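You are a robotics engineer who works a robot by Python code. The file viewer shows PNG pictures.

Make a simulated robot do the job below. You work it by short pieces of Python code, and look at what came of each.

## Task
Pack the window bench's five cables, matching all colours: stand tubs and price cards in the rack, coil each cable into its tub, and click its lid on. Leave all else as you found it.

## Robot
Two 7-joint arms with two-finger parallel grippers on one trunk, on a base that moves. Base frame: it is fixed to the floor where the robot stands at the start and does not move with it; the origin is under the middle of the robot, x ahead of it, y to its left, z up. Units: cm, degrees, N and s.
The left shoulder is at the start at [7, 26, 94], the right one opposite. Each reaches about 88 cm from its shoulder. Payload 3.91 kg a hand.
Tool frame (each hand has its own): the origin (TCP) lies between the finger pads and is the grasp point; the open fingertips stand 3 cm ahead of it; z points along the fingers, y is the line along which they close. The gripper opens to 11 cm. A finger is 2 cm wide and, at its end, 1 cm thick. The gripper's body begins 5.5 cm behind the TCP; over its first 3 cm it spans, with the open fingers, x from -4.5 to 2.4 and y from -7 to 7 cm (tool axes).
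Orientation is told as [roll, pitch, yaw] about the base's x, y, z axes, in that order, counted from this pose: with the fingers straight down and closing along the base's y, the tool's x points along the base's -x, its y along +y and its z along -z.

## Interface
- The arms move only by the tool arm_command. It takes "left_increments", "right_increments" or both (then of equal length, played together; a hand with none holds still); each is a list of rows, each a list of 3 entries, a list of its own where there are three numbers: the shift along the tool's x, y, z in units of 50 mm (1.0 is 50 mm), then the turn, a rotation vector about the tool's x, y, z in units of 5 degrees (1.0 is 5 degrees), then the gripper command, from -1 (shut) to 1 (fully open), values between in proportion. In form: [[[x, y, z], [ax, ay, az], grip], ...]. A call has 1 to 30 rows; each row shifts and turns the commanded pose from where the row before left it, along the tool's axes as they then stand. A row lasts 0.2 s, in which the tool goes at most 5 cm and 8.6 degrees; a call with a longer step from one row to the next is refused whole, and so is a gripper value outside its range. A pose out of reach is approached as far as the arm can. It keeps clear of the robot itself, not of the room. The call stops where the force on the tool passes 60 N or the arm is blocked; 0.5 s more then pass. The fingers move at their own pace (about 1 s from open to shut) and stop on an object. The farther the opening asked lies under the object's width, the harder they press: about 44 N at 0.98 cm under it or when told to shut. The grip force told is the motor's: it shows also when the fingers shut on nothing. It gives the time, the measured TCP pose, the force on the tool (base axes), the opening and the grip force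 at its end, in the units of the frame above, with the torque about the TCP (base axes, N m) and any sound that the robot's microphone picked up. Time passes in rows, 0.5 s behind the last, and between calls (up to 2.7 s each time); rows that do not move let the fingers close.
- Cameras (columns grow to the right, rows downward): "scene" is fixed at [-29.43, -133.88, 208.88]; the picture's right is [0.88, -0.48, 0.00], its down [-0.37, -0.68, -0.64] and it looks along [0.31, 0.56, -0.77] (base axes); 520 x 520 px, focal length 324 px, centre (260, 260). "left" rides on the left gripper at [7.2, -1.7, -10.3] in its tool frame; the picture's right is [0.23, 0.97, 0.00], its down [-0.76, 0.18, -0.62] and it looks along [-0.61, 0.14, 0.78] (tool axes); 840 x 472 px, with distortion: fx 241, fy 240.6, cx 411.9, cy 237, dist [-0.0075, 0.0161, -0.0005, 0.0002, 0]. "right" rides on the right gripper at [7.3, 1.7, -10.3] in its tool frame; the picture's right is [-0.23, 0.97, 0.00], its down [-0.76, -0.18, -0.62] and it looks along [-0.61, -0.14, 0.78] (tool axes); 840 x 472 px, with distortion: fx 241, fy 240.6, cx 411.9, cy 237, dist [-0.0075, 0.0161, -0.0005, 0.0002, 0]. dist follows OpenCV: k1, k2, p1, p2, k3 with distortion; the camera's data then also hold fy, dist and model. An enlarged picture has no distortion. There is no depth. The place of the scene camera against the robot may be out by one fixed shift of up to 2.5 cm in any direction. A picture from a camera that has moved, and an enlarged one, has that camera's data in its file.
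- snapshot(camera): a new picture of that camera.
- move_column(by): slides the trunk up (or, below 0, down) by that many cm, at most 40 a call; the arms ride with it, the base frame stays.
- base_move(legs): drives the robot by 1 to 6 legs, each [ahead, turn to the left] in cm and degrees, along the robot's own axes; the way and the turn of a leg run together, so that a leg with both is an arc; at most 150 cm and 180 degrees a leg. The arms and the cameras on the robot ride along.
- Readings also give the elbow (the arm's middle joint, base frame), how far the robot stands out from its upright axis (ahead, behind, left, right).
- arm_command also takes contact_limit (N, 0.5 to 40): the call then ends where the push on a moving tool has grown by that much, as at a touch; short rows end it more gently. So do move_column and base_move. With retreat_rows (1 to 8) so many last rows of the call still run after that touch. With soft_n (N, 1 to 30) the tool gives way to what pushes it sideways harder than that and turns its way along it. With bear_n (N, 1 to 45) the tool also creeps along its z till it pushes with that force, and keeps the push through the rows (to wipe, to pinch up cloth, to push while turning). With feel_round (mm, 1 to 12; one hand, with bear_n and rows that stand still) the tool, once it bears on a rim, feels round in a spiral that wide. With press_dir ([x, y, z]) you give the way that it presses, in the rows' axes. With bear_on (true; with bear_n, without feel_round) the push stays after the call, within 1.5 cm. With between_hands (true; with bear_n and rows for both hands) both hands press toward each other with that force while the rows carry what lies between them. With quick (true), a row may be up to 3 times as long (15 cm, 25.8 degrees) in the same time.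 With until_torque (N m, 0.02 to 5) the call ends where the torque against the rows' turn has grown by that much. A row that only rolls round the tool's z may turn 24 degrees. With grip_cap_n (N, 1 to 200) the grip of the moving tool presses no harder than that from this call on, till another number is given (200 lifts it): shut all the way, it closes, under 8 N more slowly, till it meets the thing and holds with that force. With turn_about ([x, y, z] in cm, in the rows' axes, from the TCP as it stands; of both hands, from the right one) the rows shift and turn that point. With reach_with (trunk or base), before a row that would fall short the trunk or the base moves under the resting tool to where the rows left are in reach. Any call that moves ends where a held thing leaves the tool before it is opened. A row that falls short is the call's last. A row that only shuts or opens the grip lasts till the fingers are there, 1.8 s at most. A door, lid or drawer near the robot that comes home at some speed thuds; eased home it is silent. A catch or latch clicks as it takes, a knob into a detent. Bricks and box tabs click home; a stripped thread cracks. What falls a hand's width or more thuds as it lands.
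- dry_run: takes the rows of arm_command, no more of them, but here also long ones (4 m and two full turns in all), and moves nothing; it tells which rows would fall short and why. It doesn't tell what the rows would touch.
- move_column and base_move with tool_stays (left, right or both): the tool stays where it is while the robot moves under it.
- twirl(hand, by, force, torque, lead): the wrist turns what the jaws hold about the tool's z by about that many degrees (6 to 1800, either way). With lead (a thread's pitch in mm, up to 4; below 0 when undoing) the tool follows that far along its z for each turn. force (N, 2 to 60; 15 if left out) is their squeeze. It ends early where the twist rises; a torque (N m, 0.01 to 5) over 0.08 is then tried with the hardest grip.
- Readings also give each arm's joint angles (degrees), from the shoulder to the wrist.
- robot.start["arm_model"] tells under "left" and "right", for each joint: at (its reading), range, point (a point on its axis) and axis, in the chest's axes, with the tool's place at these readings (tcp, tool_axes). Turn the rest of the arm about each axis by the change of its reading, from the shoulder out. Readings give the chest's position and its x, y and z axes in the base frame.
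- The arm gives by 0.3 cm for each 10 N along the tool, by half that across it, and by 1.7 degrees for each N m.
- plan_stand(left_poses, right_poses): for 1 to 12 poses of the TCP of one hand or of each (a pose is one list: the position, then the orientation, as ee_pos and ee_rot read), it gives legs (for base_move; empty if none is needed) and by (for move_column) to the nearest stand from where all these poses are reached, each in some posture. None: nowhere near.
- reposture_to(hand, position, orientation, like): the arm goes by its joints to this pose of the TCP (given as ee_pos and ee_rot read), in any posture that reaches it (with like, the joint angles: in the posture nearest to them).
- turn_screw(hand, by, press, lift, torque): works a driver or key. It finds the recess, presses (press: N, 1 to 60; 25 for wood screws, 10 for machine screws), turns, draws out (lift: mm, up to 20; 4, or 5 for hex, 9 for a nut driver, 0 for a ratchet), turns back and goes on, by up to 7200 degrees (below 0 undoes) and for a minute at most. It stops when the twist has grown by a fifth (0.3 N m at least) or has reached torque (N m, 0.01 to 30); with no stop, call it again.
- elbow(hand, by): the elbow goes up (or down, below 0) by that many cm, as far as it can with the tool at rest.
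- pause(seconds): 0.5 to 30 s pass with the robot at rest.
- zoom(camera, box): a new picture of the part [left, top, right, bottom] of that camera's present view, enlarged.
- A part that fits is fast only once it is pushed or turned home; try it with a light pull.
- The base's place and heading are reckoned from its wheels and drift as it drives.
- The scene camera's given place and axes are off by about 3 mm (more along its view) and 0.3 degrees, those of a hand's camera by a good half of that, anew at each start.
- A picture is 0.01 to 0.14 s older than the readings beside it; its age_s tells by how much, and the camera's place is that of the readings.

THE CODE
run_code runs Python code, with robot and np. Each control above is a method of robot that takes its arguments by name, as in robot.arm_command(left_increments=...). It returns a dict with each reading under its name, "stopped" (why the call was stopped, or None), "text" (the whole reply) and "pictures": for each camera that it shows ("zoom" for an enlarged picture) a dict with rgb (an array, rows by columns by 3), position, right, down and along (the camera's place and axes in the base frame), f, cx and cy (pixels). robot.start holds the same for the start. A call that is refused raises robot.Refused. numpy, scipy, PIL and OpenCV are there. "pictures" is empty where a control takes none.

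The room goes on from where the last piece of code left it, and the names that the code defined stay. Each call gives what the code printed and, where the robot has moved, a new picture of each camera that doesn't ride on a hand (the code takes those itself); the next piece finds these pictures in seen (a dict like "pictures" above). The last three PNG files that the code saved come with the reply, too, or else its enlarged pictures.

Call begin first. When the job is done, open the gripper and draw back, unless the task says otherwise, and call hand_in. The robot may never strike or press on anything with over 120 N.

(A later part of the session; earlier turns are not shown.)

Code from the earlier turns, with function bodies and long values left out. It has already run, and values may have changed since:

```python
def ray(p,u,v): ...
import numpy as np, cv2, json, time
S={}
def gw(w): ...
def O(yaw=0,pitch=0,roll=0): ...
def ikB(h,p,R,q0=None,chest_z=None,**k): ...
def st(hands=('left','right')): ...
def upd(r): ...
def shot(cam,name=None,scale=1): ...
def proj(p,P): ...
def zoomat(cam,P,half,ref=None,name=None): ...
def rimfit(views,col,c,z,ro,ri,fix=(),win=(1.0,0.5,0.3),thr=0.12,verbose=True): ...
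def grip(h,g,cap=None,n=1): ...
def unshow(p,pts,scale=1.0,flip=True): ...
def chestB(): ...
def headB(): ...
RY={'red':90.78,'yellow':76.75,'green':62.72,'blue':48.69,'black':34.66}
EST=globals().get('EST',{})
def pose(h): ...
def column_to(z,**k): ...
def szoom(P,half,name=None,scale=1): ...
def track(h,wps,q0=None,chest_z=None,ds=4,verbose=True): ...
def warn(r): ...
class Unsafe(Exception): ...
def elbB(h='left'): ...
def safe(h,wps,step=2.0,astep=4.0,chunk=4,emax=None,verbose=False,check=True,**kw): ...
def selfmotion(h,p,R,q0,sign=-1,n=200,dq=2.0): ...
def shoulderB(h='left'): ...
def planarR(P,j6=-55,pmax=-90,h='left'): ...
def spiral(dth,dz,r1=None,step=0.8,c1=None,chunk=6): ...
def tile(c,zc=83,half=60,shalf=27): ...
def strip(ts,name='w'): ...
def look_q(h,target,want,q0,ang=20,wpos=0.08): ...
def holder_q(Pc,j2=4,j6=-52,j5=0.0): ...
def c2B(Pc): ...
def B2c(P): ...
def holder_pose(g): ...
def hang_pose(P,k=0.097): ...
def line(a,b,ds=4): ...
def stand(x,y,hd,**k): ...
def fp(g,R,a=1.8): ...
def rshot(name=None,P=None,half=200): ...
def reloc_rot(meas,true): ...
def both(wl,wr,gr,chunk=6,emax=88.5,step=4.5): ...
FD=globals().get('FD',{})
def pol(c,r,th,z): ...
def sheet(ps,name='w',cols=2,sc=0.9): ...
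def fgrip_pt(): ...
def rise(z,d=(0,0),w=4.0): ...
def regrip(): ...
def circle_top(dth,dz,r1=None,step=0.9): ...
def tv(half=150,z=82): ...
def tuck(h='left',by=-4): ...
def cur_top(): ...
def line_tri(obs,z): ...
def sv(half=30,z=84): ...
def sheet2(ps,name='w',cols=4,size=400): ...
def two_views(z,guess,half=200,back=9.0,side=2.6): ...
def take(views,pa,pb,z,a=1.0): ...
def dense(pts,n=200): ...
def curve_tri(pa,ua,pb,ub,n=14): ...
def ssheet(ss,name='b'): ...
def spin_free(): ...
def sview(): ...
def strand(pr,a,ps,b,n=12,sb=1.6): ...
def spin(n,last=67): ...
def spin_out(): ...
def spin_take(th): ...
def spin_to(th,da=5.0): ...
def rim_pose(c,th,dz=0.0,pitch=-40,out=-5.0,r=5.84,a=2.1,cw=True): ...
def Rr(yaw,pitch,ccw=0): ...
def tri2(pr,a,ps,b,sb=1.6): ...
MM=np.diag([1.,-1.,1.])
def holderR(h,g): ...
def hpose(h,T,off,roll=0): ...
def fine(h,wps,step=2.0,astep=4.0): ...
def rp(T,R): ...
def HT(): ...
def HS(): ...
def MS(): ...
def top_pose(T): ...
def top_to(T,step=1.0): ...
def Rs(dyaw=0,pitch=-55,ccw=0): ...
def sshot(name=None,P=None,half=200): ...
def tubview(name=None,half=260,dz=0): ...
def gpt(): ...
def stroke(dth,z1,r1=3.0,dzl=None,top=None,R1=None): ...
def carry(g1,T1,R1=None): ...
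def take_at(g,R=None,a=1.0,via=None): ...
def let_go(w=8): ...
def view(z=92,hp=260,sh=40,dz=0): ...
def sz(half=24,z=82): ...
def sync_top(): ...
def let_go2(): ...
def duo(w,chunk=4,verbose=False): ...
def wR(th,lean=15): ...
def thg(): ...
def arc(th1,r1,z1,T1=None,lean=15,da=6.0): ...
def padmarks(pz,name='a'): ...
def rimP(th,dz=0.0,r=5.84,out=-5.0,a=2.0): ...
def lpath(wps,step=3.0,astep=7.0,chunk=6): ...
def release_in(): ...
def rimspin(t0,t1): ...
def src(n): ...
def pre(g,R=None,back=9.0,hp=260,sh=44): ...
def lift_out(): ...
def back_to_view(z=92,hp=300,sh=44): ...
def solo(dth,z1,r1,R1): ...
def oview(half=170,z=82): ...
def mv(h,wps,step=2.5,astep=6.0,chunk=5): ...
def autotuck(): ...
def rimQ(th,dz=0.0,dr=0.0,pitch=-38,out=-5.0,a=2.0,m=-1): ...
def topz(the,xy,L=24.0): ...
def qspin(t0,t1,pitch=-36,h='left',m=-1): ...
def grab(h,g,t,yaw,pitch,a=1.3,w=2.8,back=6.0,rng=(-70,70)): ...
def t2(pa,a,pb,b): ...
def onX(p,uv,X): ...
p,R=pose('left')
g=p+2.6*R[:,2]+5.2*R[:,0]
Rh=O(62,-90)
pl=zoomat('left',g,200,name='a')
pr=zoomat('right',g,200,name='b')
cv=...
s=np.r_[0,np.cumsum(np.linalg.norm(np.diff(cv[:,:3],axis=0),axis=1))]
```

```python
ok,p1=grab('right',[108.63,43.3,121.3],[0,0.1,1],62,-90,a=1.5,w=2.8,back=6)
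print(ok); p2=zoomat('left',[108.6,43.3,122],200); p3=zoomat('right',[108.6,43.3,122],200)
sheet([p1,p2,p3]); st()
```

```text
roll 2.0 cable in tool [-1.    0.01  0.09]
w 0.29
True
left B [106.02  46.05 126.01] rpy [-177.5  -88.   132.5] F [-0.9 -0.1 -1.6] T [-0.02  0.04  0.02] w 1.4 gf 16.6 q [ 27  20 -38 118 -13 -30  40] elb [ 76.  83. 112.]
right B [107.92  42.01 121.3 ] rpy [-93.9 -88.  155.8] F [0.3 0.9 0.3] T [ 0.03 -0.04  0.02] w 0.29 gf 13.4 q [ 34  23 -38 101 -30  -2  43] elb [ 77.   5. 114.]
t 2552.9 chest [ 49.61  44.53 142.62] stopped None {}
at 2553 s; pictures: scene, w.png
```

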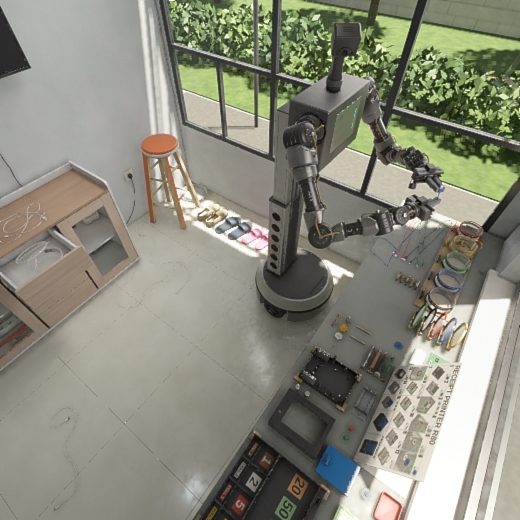

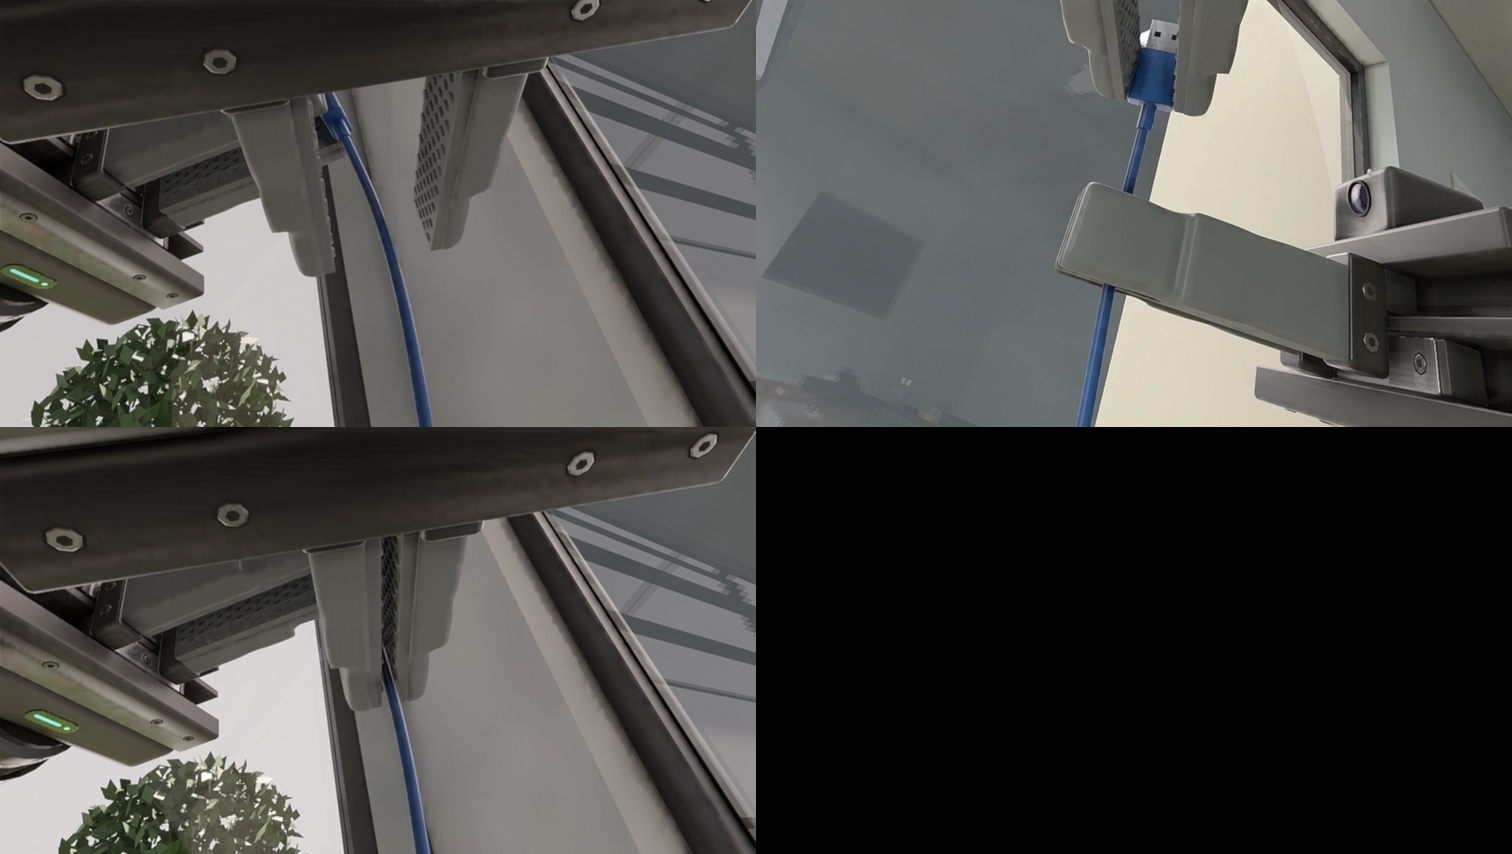

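```python
grip('left',gw(4),n=3); p,R=pose('left')
mv('left',[(p-7*R[:,2],R),([96,60,118],O(-25,-80),gw(8))],step=2,astep=5)
FD.update(HT='right',hroll=0,off=np.array([0,0,1.5])); sync_top(); print(FD['top'])
pr=zoomat('right',FD['top'],200,name='a'); z=szoom([105,45,115],60,'c',1.6)
print([j['range'] for j in robot.start['arm_model']['right']['joints']] if 'joints' in robot.start['arm_model']['right'] else robot.start['arm_model']['right'])
for zz in (121,135,150,165,172):
    P,R=top_pose([105,44,zz]); q,ep,er,pts=ikB('right',P,R,q0=np.array(S['right_joint angles'],float)); print(zz,P.round(1),R[:,2].round(2),R[:,0].round(2),q.round(0),round(ep,1))
```

```text
[108.63  43.33 121.3 ]
{'at': [0.84, 138.94, 14.24, 108.39, -83.58, 50.41, 117.61], 'range': [[-66.0, 170.0], [-7.0, 147.0], [-147.0, 147.0], [2.0, 144.0], [-84.0, 84.0], [-108.0, 115.0], [-172.0, 172.0]], 'point': [[6.99, -18.75, 0.01], [6.99, -25.99, 0.01], [6.86, -33.44, 8.58], [9.57, -50.26, 29.1], [31.85, -43.12, 29.84], [34.62, -48.42, 24.9], [34.62, -48.42, 19.4]], 'axis': [[0.0, -1.0, 0.0003], [-0.9999, 0.0, -0.0147], [-0.0111, -0.6566, 0.7541], [-0.2553, 0.731, 0.6328], [0.2945, -0.5646, 0.7711], [0.8866, 0.4625, 0.0], [0.0004, -0.0007, -1.0]], 'slides': [False, False, False, False, False, False, False], 'tcp': [34.62, -48.43, 5.9], 'tool_axes': [[-1.0, 0.0011, -0.0004], [0.0011, 1.0, -0.0007], [0.0004, -0.0007, -1.0]]}
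121 [103.7  43.2 121. ] [ 0.86  0.51 -0.  ] [-0. -0. -1.] [ 33.  22. -71. 118.  35. -38.  21.] 0.0
135 [103.7  43.2 134.8] [0.85 0.52 0.1 ] [ 0.09  0.05 -0.99] [ 48.  21. -71. 128.  37. -52.  23.] 0.0
150 [103.8  43.2 149.5] [0.78 0.52 0.35] [ 0.29  0.2  -0.94] [ 65.  21. -71. 128.  37. -52.  33.] 0.0
165 [104.   43.3 164.2] [0.69 0.49 0.53] [ 0.43  0.3  -0.85] [ 84.  21. -67. 121.  27. -52.  52.] 0.0
172 [104.   43.3 171.1] [0.67 0.47 0.58] [ 0.48  0.33 -0.81] [ 94.  21. -67. 115.  21. -52.  63.] 0.0
at 2560 s; pictures: scene, a.png, c.png
```

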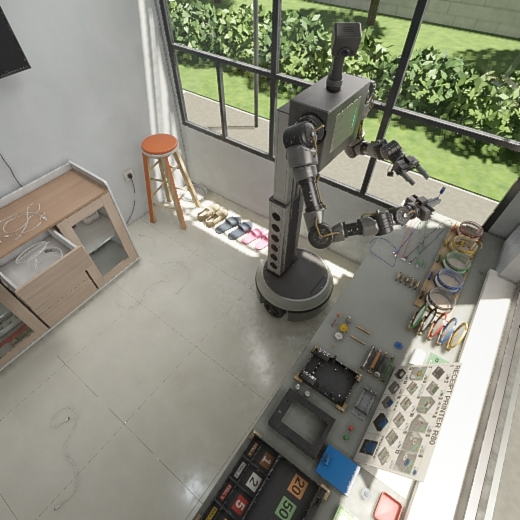

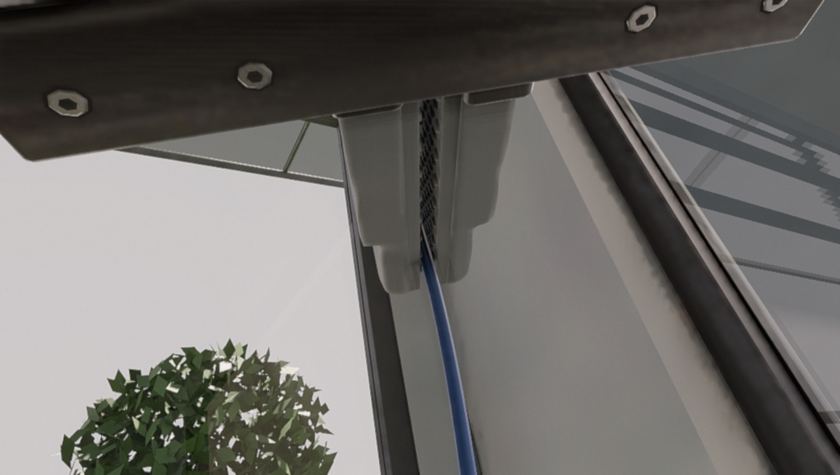

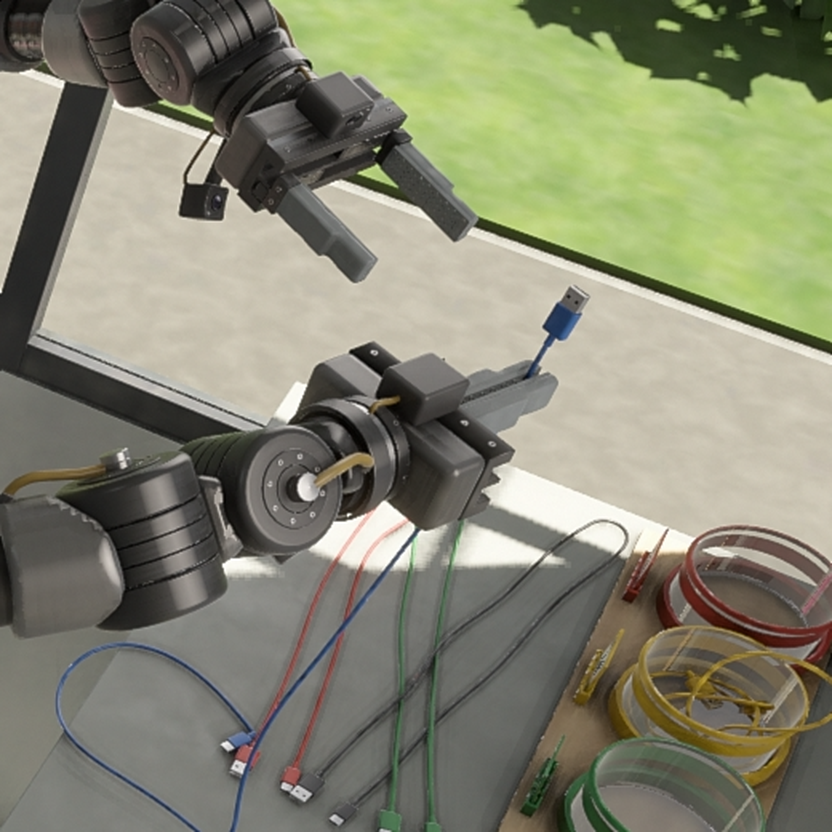

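```python
def holderR(h,g):
    c,Rc=chestB(); Pc=B2c(g); j6=FD.get('j6',-64)
    if h=='left': return Rc@holder_q(Pc,j6=j6)[1]
    return Rc@MM@holder_q(MM@Pc,j6=j6)[1]@MM
mv('left',[([92,62,108],O(-15,-65),gw(8))],step=2.5,astep=5)
top_to([105,45,135],step=1.5); s1=szoom([103,48,90],80)
top_to([105,46,155],step=1.5); s2=szoom([103,48,90],80)
top_to([105,46,172],step=1.2); s3=szoom([103,48,90],80)
ssheet([s1,s2,s3]); st(); p=zoomat('left',[105,46,95],400,name='a')
```

```text
left B [ 92.03  62.   108.02] rpy [ -0. -65. -15.] F [-0.1  0.5  0. ] T [0.02 0.01 0.01] w 8.02 gf 0.0 q [-20   9 -14 135   2 -49   3] elb [ 47.  77. 106.]
right B [103.88  45.35 171.25] rpy [-179.9  -61.2 -149.5] F [-1.   0.5 -0.2] T [-0.02 -0.02  0.  ] w 0.29 gf 13.3 q [ 72  -8 -28 114  -1 -63  30] elb [ 93.  25. 134.]
t 2580.8 chest [ 49.6   44.59 142.57] stopped None {}
at 2582 s; pictures: scene, b.png, a.png
```

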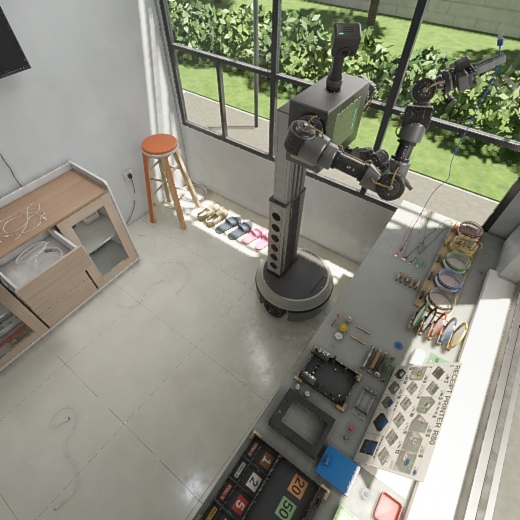

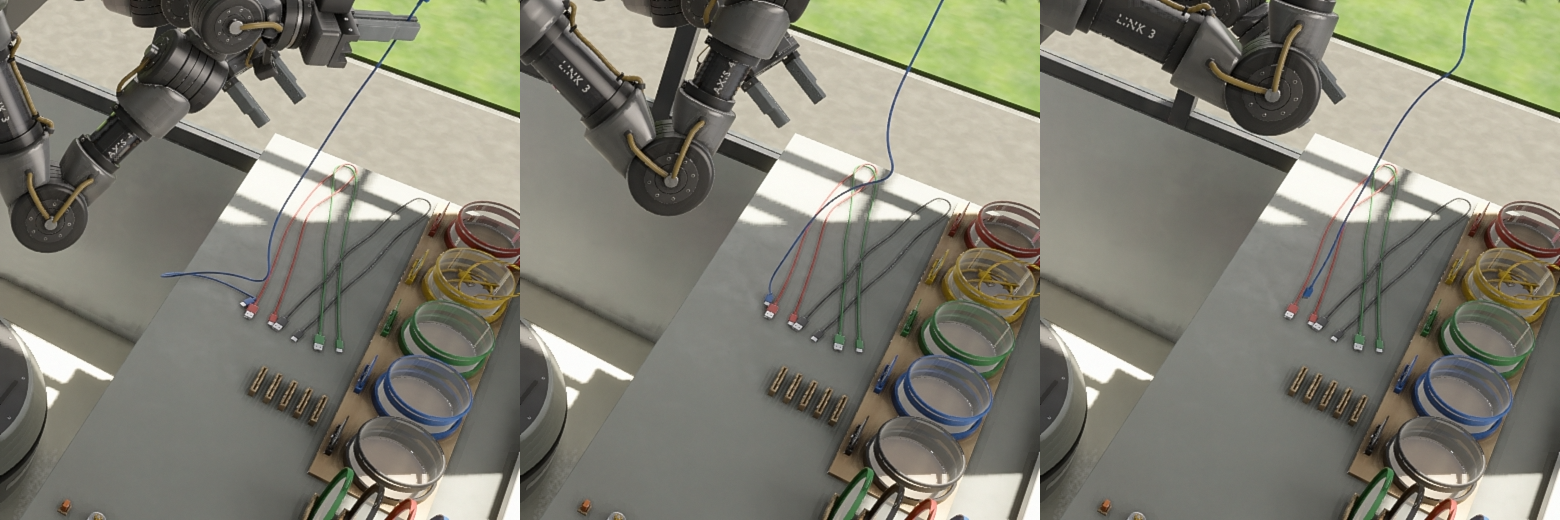

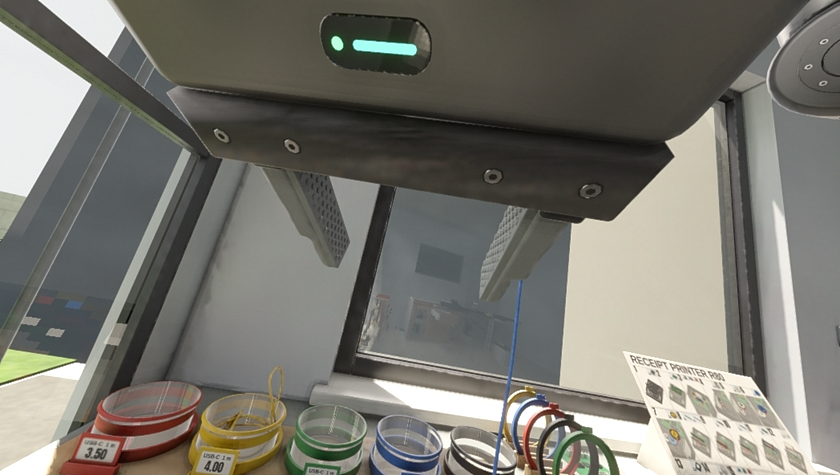

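```python
stand(74.5,48.7,0); sync_top(); print(FD['top'])
c=np.array([132.05,48.69]); FD['c']=c
pr,ps=view(z=84,hp=330,sh=60,dz=2); st()
def reg(cols,views,apply=True):
    M=[];T=[]
    for k in cols:
        par=rimfit(views,k,[132.05,RY[k]],80.0,6.02,5.74,fix=('z','ro','ri')); M.append([par['x'],par['y']]); T.append([132.05,RY[k]])
    if apply: reloc_rot(M,T)
    return M
p=shot('left'); M=reg(['blue','green'],[p,pr],apply=False)
```

```text
[[0.0, 10.013344071072426], [25.008561433835677, 0.0], [0.0, -8.774439498276708]]
base B [75.11 48.35] heading 0.2 stopped None stands out [57.4, 28.4, 37.3, 32.4]
[129.97  51.08 172.03]
left B [114.65  54.78  97.94] rpy [  0.1 -44.9 -15.9] F [ 0.2  0.1 -0.5] T [0.   0.01 0.01] w 8.02 gf 0.0 q [-14  -5 -38 119  45 -56 -34] elb [ 75.  70. 106.]
right B [128.93  50.25 171.29] rpy [ 179.9  -61.2 -148.2] F [0.5 0.4 0.2] T [-0.03 -0.03  0.  ] w 0.29 gf 13.3 q [ 72  -8 -28 114  -2 -63  30] elb [118.  30. 134.]
t 2589.3 chest [ 74.79  48.24 142.51] stopped None {}
blue {'x': 131.51, 'y': 49.25, 'z': 80.0, 'ro': 6.02, 'ri': 5.74} n [40 45] med 0.03
green {'x': 131.49, 'y': 62.89, 'z': 80.0, 'ro': 6.02, 'ri': 5.74} n [41 47] med 0.04
at 2591 s; pictures: scene, a.png, c.png
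```

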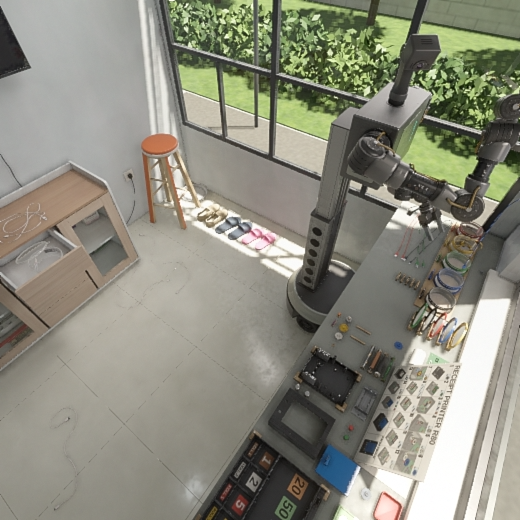

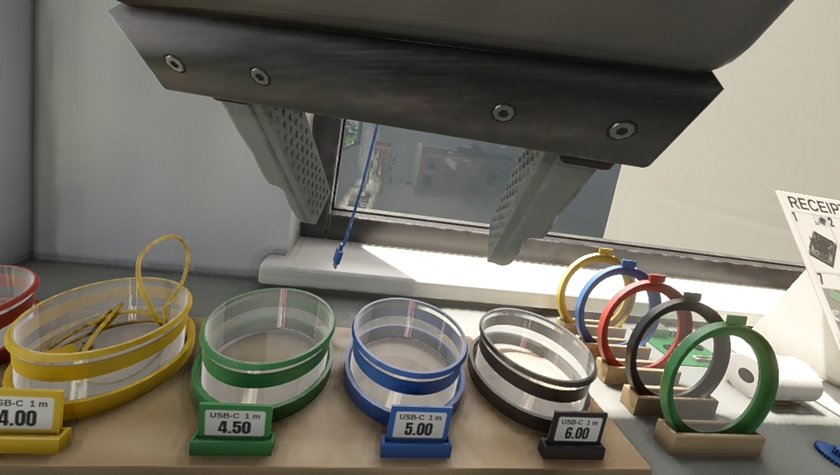

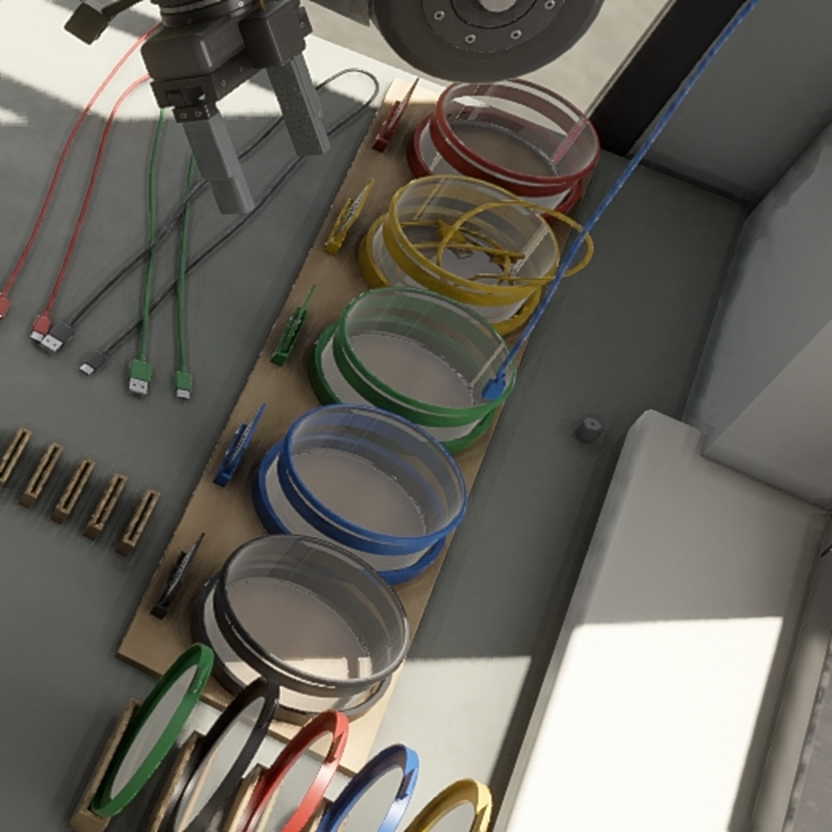

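```python
reloc_rot(M,[[132.05,RY['blue']],[132.05,RY['green']]]); sync_top()
upd(robot.pause(seconds=4))
p=shot('left'); pr=zoomat('left',np.r_[c,82],250,name='a'); M=reg(['blue'],[p,pr],apply=False); c=np.array(M[0]); FD['c']=c
ps=szoom(np.r_[c,86],44,'c',1.6); print(FD['top'])
```

```text
reloc turn -0.43 shift [ 0.55 -0.36]
blue {'x': 132.01, 'y': 48.94, 'z': 80.0, 'ro': 6.02, 'ri': 5.74} n [40 50] med 0.039
[130.56  50.58 172.01]
at 2598 s; pictures: scene, a.png, c.png
```

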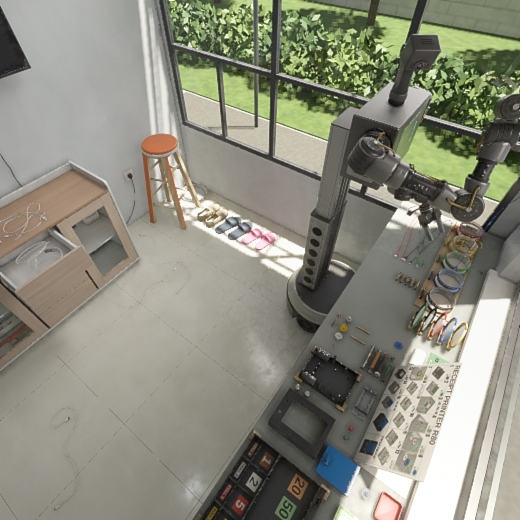

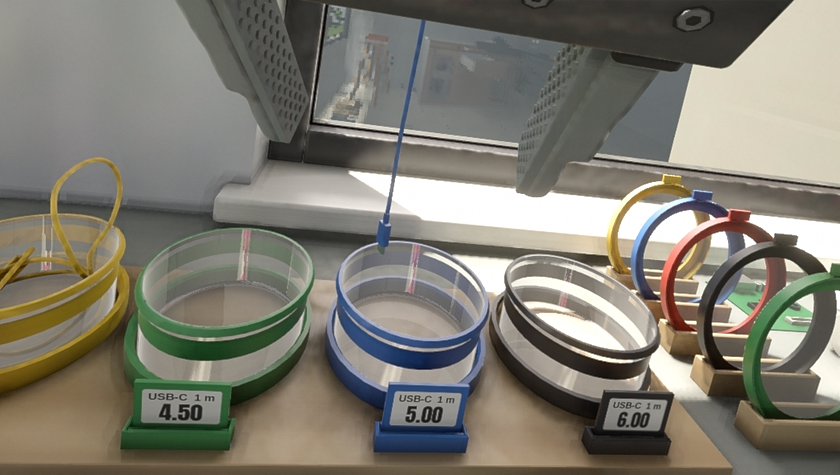

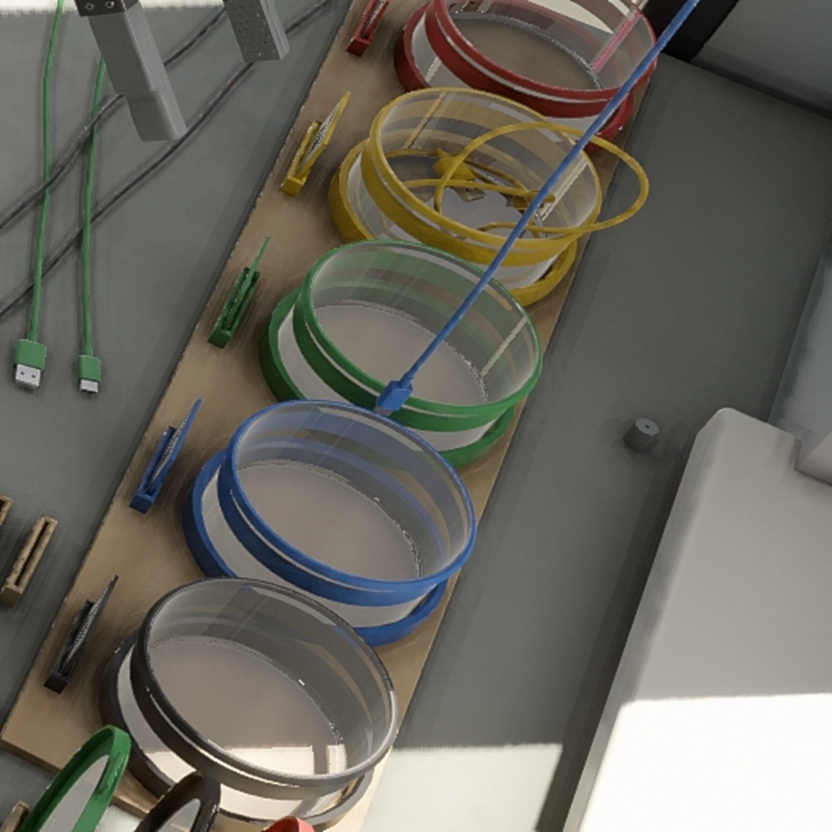

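```python
def t2s(pa,ua,ps,ub,sb=1.6):
    o1,d1=ray(pa,*unshow(pa,[ua])[0]); o2,d2=ray(ps,*unshow(ps,[ub],sb,False)[0])
    t=np.linalg.lstsq(np.c_[d1,-d2],o2-o1,rcond=None)[0]; A=o1+d1*t[0]; B=o2+d2*t[1]; print(A.round(2),'gap',np.linalg.norm(A-B).round(2)); return A
tip=t2s(pr,(381,252),ps,(382,413))
pr=zoomat('left',np.r_[c,82],250,name='a'); ps=szoom(np.r_[c,86],44,'c',1.6)
```

```text
[131.33  51.93  82.88] gap 0.33
at 2598 s; pictures: a.png, c.png
```

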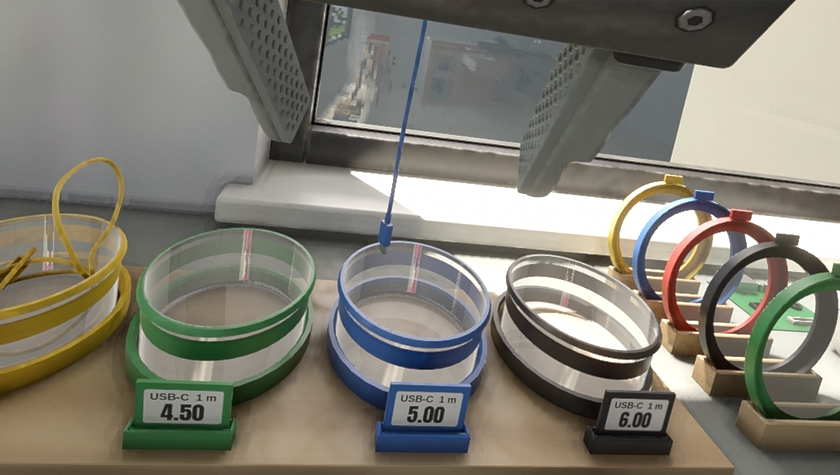

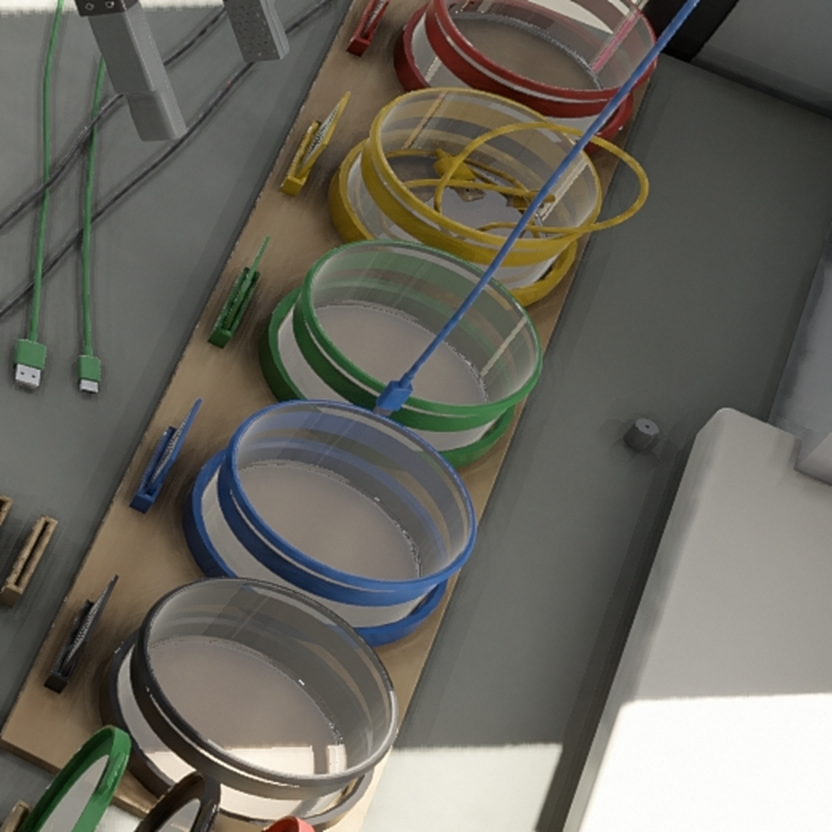

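```python
T=FD['top']+np.r_[c-tip[:2],0]; top_to(T,step=0.6); upd(robot.pause(seconds=2)); top_to(T-[0,0,6.8],step=0.8)
g=np.r_[c,104.6]; pr,ps=pre(g,Rs(5)); st(); print(FD['top'])
p=shot('left','b')
```

```text
left B [122.53  53.1  105.69] rpy [  0.1 -55.  -23.4] F [ 0.   0.1 -0.7] T [-0.01  0.   -0.05] w 8.02 gf 0.0 q [ -3  -2 -34 121  24 -63 -18] elb [ 83.  72. 105.]
right B [130.06  46.92 164.57] rpy [-180.   -64.  -150.1] F [ 0.1  0.4 -0.2] T [0.01 0.03 0.02] w 0.29 gf 13.9 q [ 63  -4 -28 122  -4 -63  30] elb [117.  26. 128.]
t 2606.9 chest [ 75.14  48.48 142.42] stopped None {}
[131.24  47.59 165.21]
at 2608 s; pictures: scene, a.png, c.png, b.png
```

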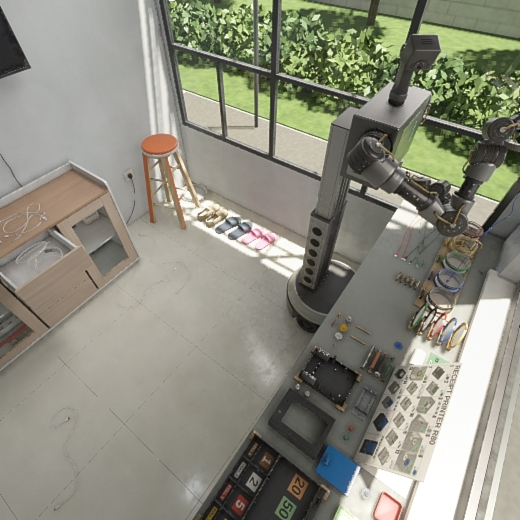

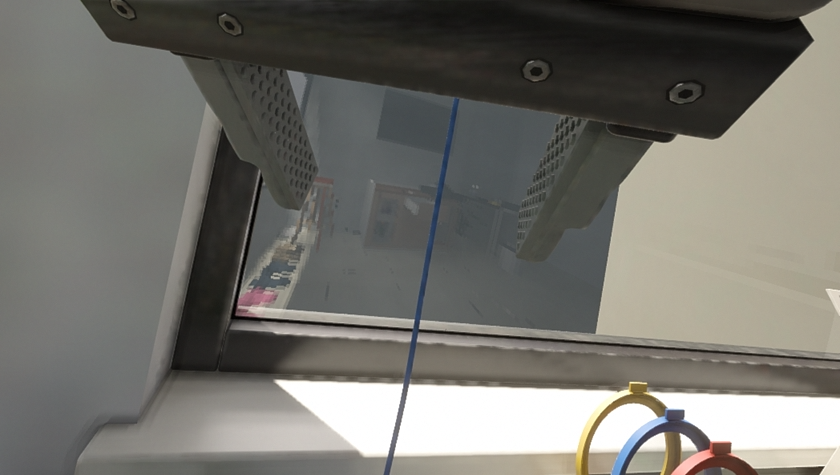

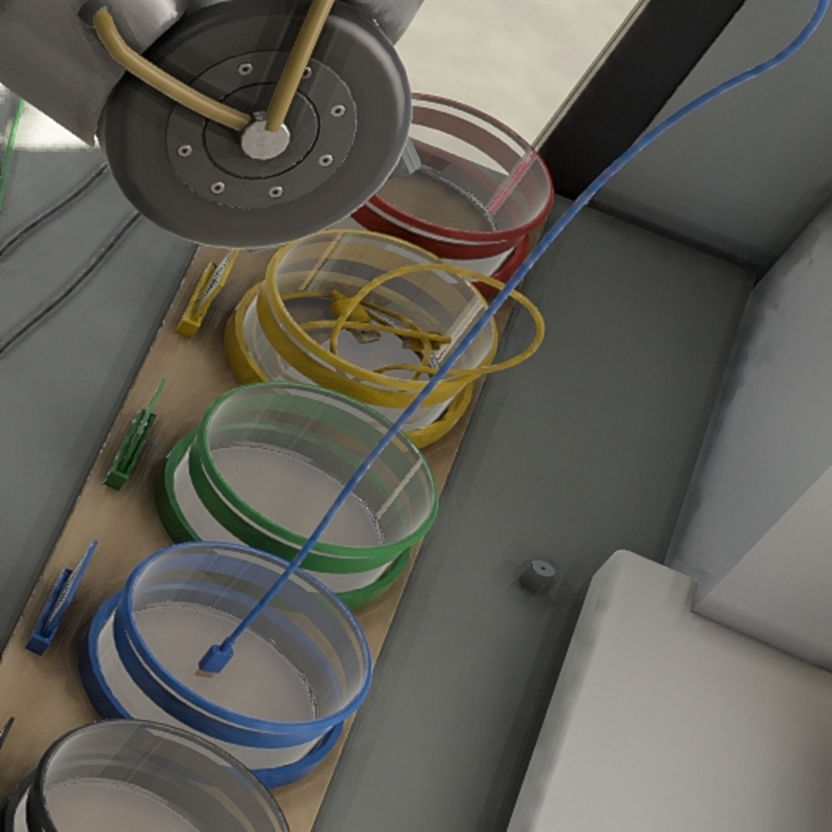

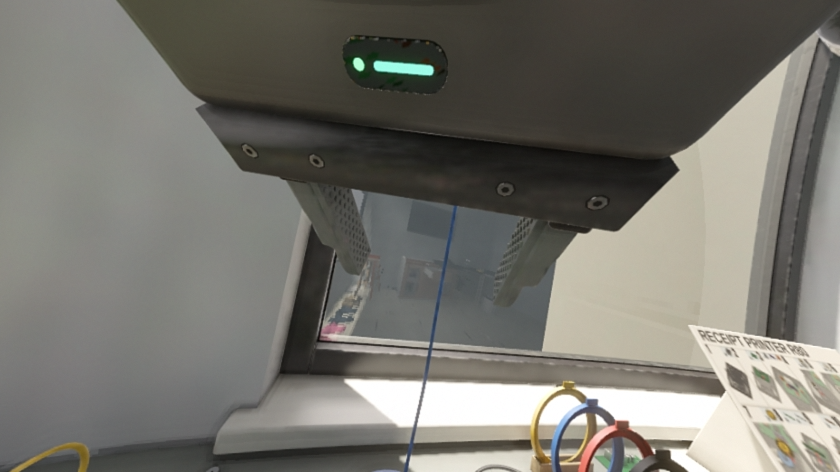

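```python
cv=strand(pr,[(456,100),(441,190),(426,270),(408,375),(388,470)],ps,[(225,645),(300,560),(380,450),(450,355),(515,275),(580,200),(650,135),(720,90)],n=12)
```

```text
[[131.6  48.4 109.8   0.1   0.    0.7 233.6]
 [131.5  48.3 107.8   0.    2.    0.8 228.5]
 [131.4  48.3 105.8   0.1   4.    0.8 225.6]
 [131.4  48.3 103.9   0.1   6.    0.9 222.8]
 [131.3  48.4 101.9   0.    7.9   0.9 219.4]
 [131.3  48.4 100.    0.    9.8   0.9 217.8]
 [131.3  48.4  98.1   0.1  11.7   0.9 218.9]
 [131.3  48.3  96.2   0.   13.6   0.9 222.2]
 [131.4  48.3  94.3   0.   15.5   0.9 227. ]
 [131.4  48.3  92.4   0.   17.4   0.9 228.1]
 [131.5  48.3  90.6   0.   19.3   0.8 229.5]
 [131.6  48.4  88.7   0.   21.2   0.7 231.1]]
at 2608 s; pictures: none, as the robot has not moved
```

```python
ok,p0=take_at([131.4,48.3,104.6],Rs(5)); assert ok
hd=headB(); FD['rtop']=2.0
g1=pol(c,3.8,hd,103.6); carry(g1,np.r_[pol(c,2.0,hd,0)[:2],FD['top'][2]-1.3]); s0=szoom(np.r_[c,86],36)
stroke(-110,97.3,3.8,R1=Rs(0,-52)); s1=szoom(np.r_[c,84],36); a1=tubview(half=330)
stroke(-110,91.5,3.8,R1=Rs(-10,-50,-15)); s2=szoom(np.r_[c,84],36); a2=tubview(half=330)
ssheet([s0,s1,s2]); sheet([a1,a2])
```

```text
w 0.21
stroke to th 249 z 97.3 top [131.3  47.1 157.6] elb [ 90.  69. 106.] [114.  24. 122.] F [-0.3  0.6  0.5]
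stroke to th 139 z 91.5 top [130.5  50.3 151.8] elb [ 91.  76. 106.] [112.  24. 119.] F [-0.5  0.7  0. ]
at 2630 s; pictures: scene, b.png, w.png
```

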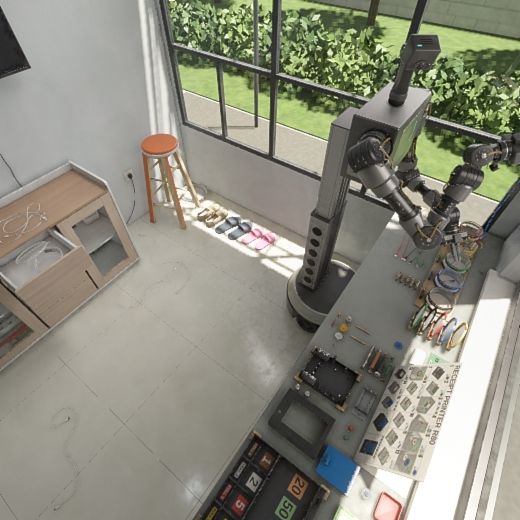

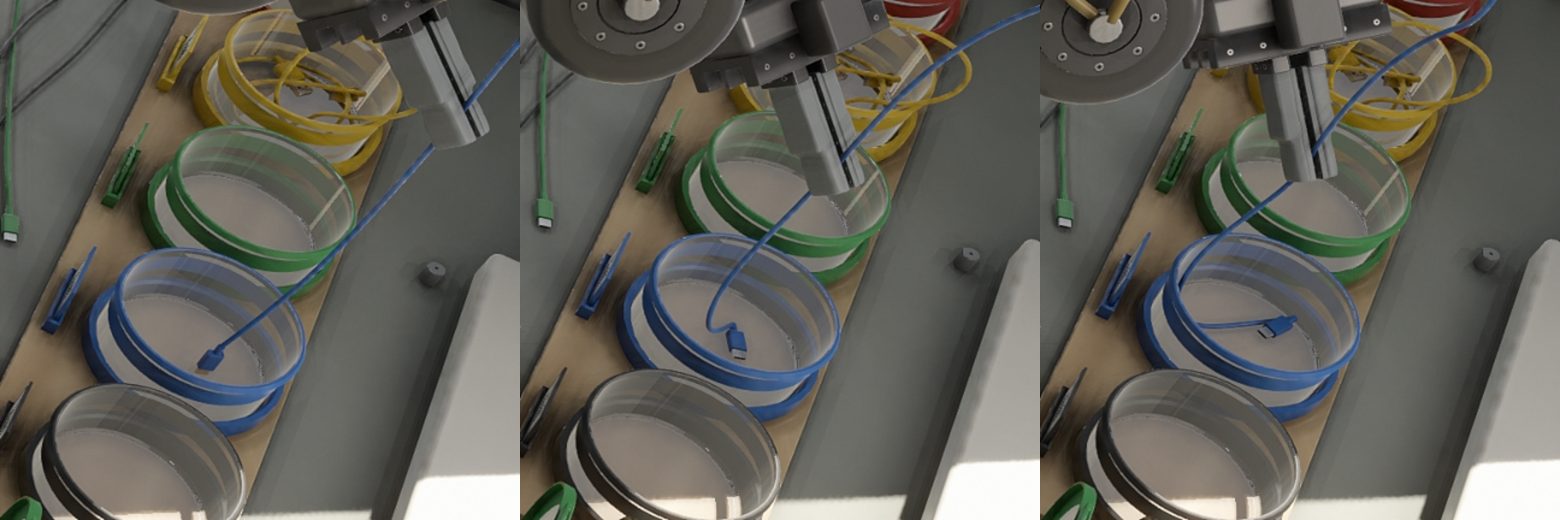

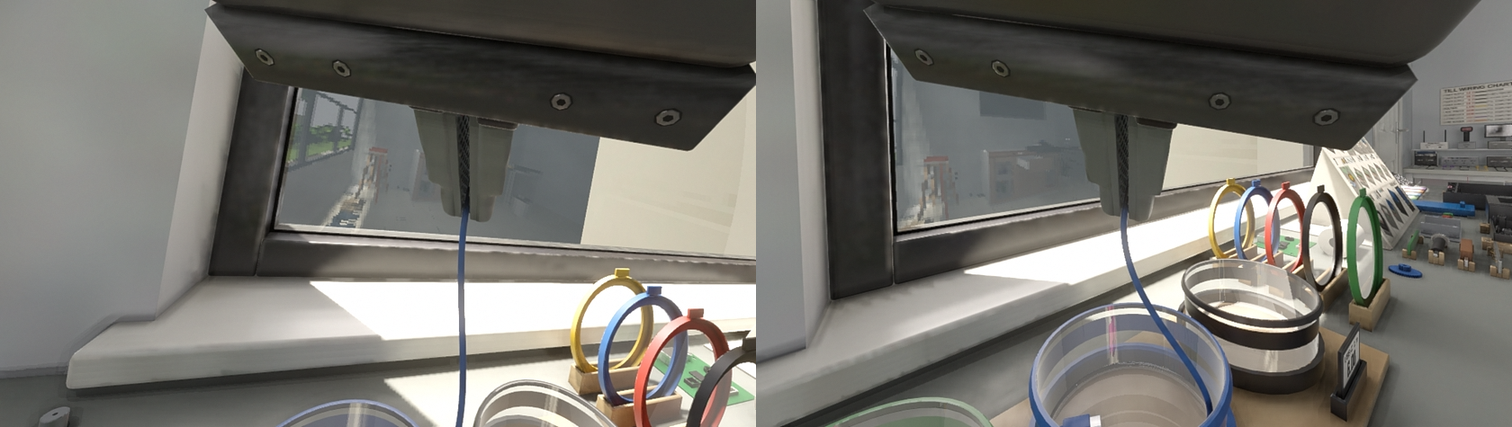

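```python
stroke(-55,91.2,4.5,R1=Rs(-5,-46,-40)); s1=szoom(np.r_[c,82],30)
stroke(-45,89,4.3,R1=Rs(-8,-44,-65)); s2=szoom(np.r_[c,82],30); a1=tubview(half=300)
stroke(-40,84.5,3.8,R1=Rr(hd-30,-25,-65)); s3=szoom(np.r_[c,82],30); a2=tubview(half=300)
ssheet([s1,s2,s3]); sheet([a1,a2])
```

```text
stroke to th 84 z 91.2 top [132.2  50.9 151.4] elb [ 95.  79. 107.] [112.  25. 120.] F [-0.3  0.  -0.6]
stroke to th 39 z 89 top [133.6  50.2 149.2] elb [101.  79. 110.] [112.  24. 119.] F [ 0.5 -0.3  0.3]
stroke to th 359 z 84.5 top [134.   48.9 144.7] elb [106.  71. 113.] [110.  23. 117.] F [1. 0. 0.]
at 2638 s; pictures: scene, b.png, w.png
```

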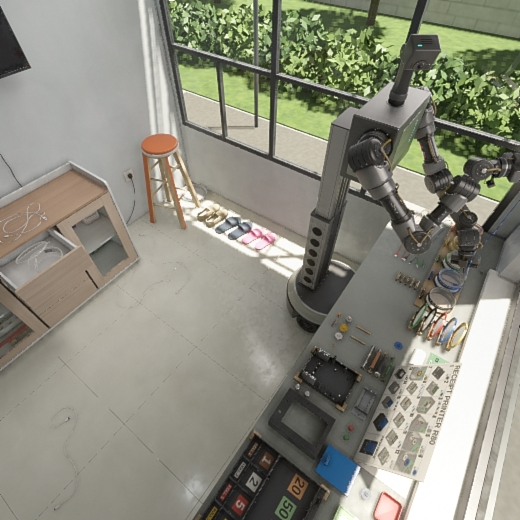

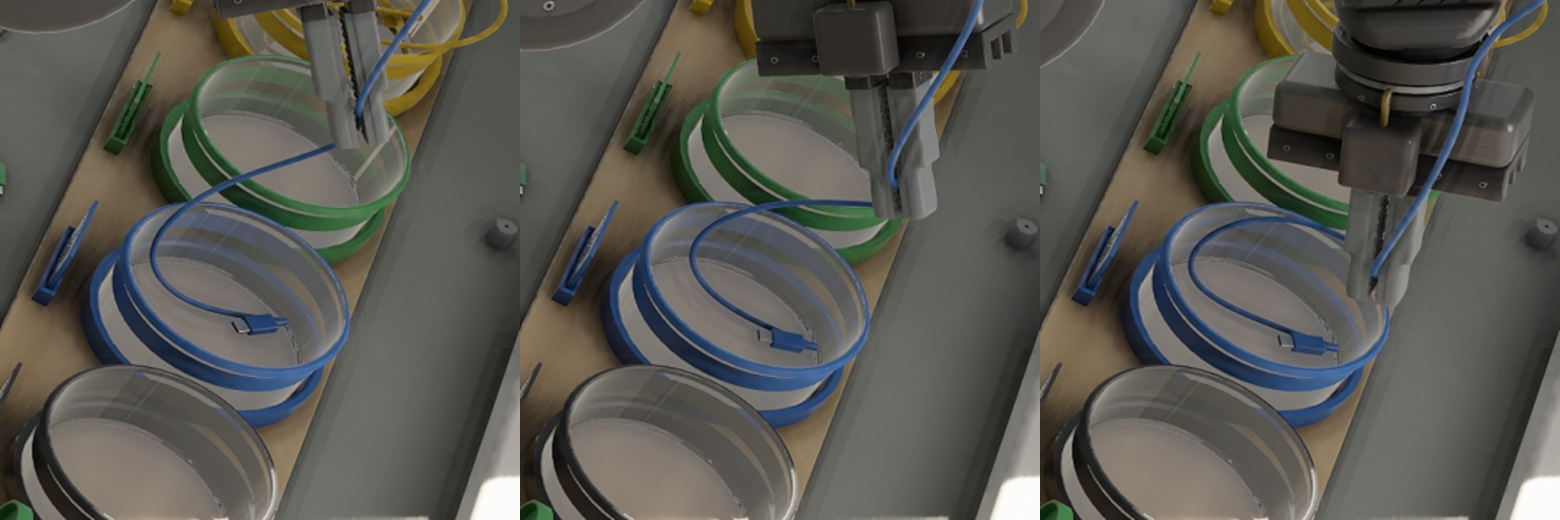

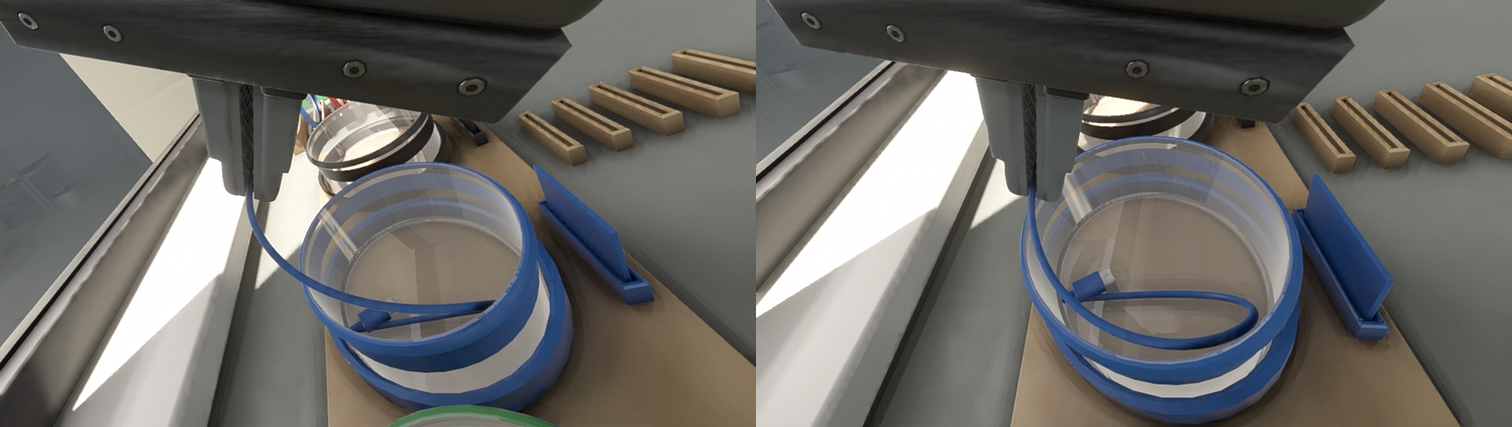

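```python
column_to(136,tool_stays='both'); EST.clear(); sync_top(); autotuck()
stroke(-15,80.5,3.6,R1=Rr(hd-25,-15,-82),dzl=5.5); s1=szoom(np.r_[c,82],30); a1=tubview(half=300)
stroke(-3,78.0,3.5,R1=Rr(hd-25,-15,-86),dzl=4.5); s2=szoom(np.r_[c,82],30); a2=tubview(half=300)
s3=szoom(np.r_[c,100],70)
ssheet([s1,s2,s3]); sheet([a1,a2])
```

```text
stroke to th 345 z 80.5 top [133.9  48.4 139.2] elb [109.  68. 110.] [110.  22. 111.] F [ 0.2 -0.   0.3]
stroke to th 341 z 78.0 top [133.9  48.3 134.7] elb [109.  67. 110.] [108.  20. 109.] F [-0.3 -0.4  1.1]
at 2647 s; pictures: scene, b.png, w.png
```

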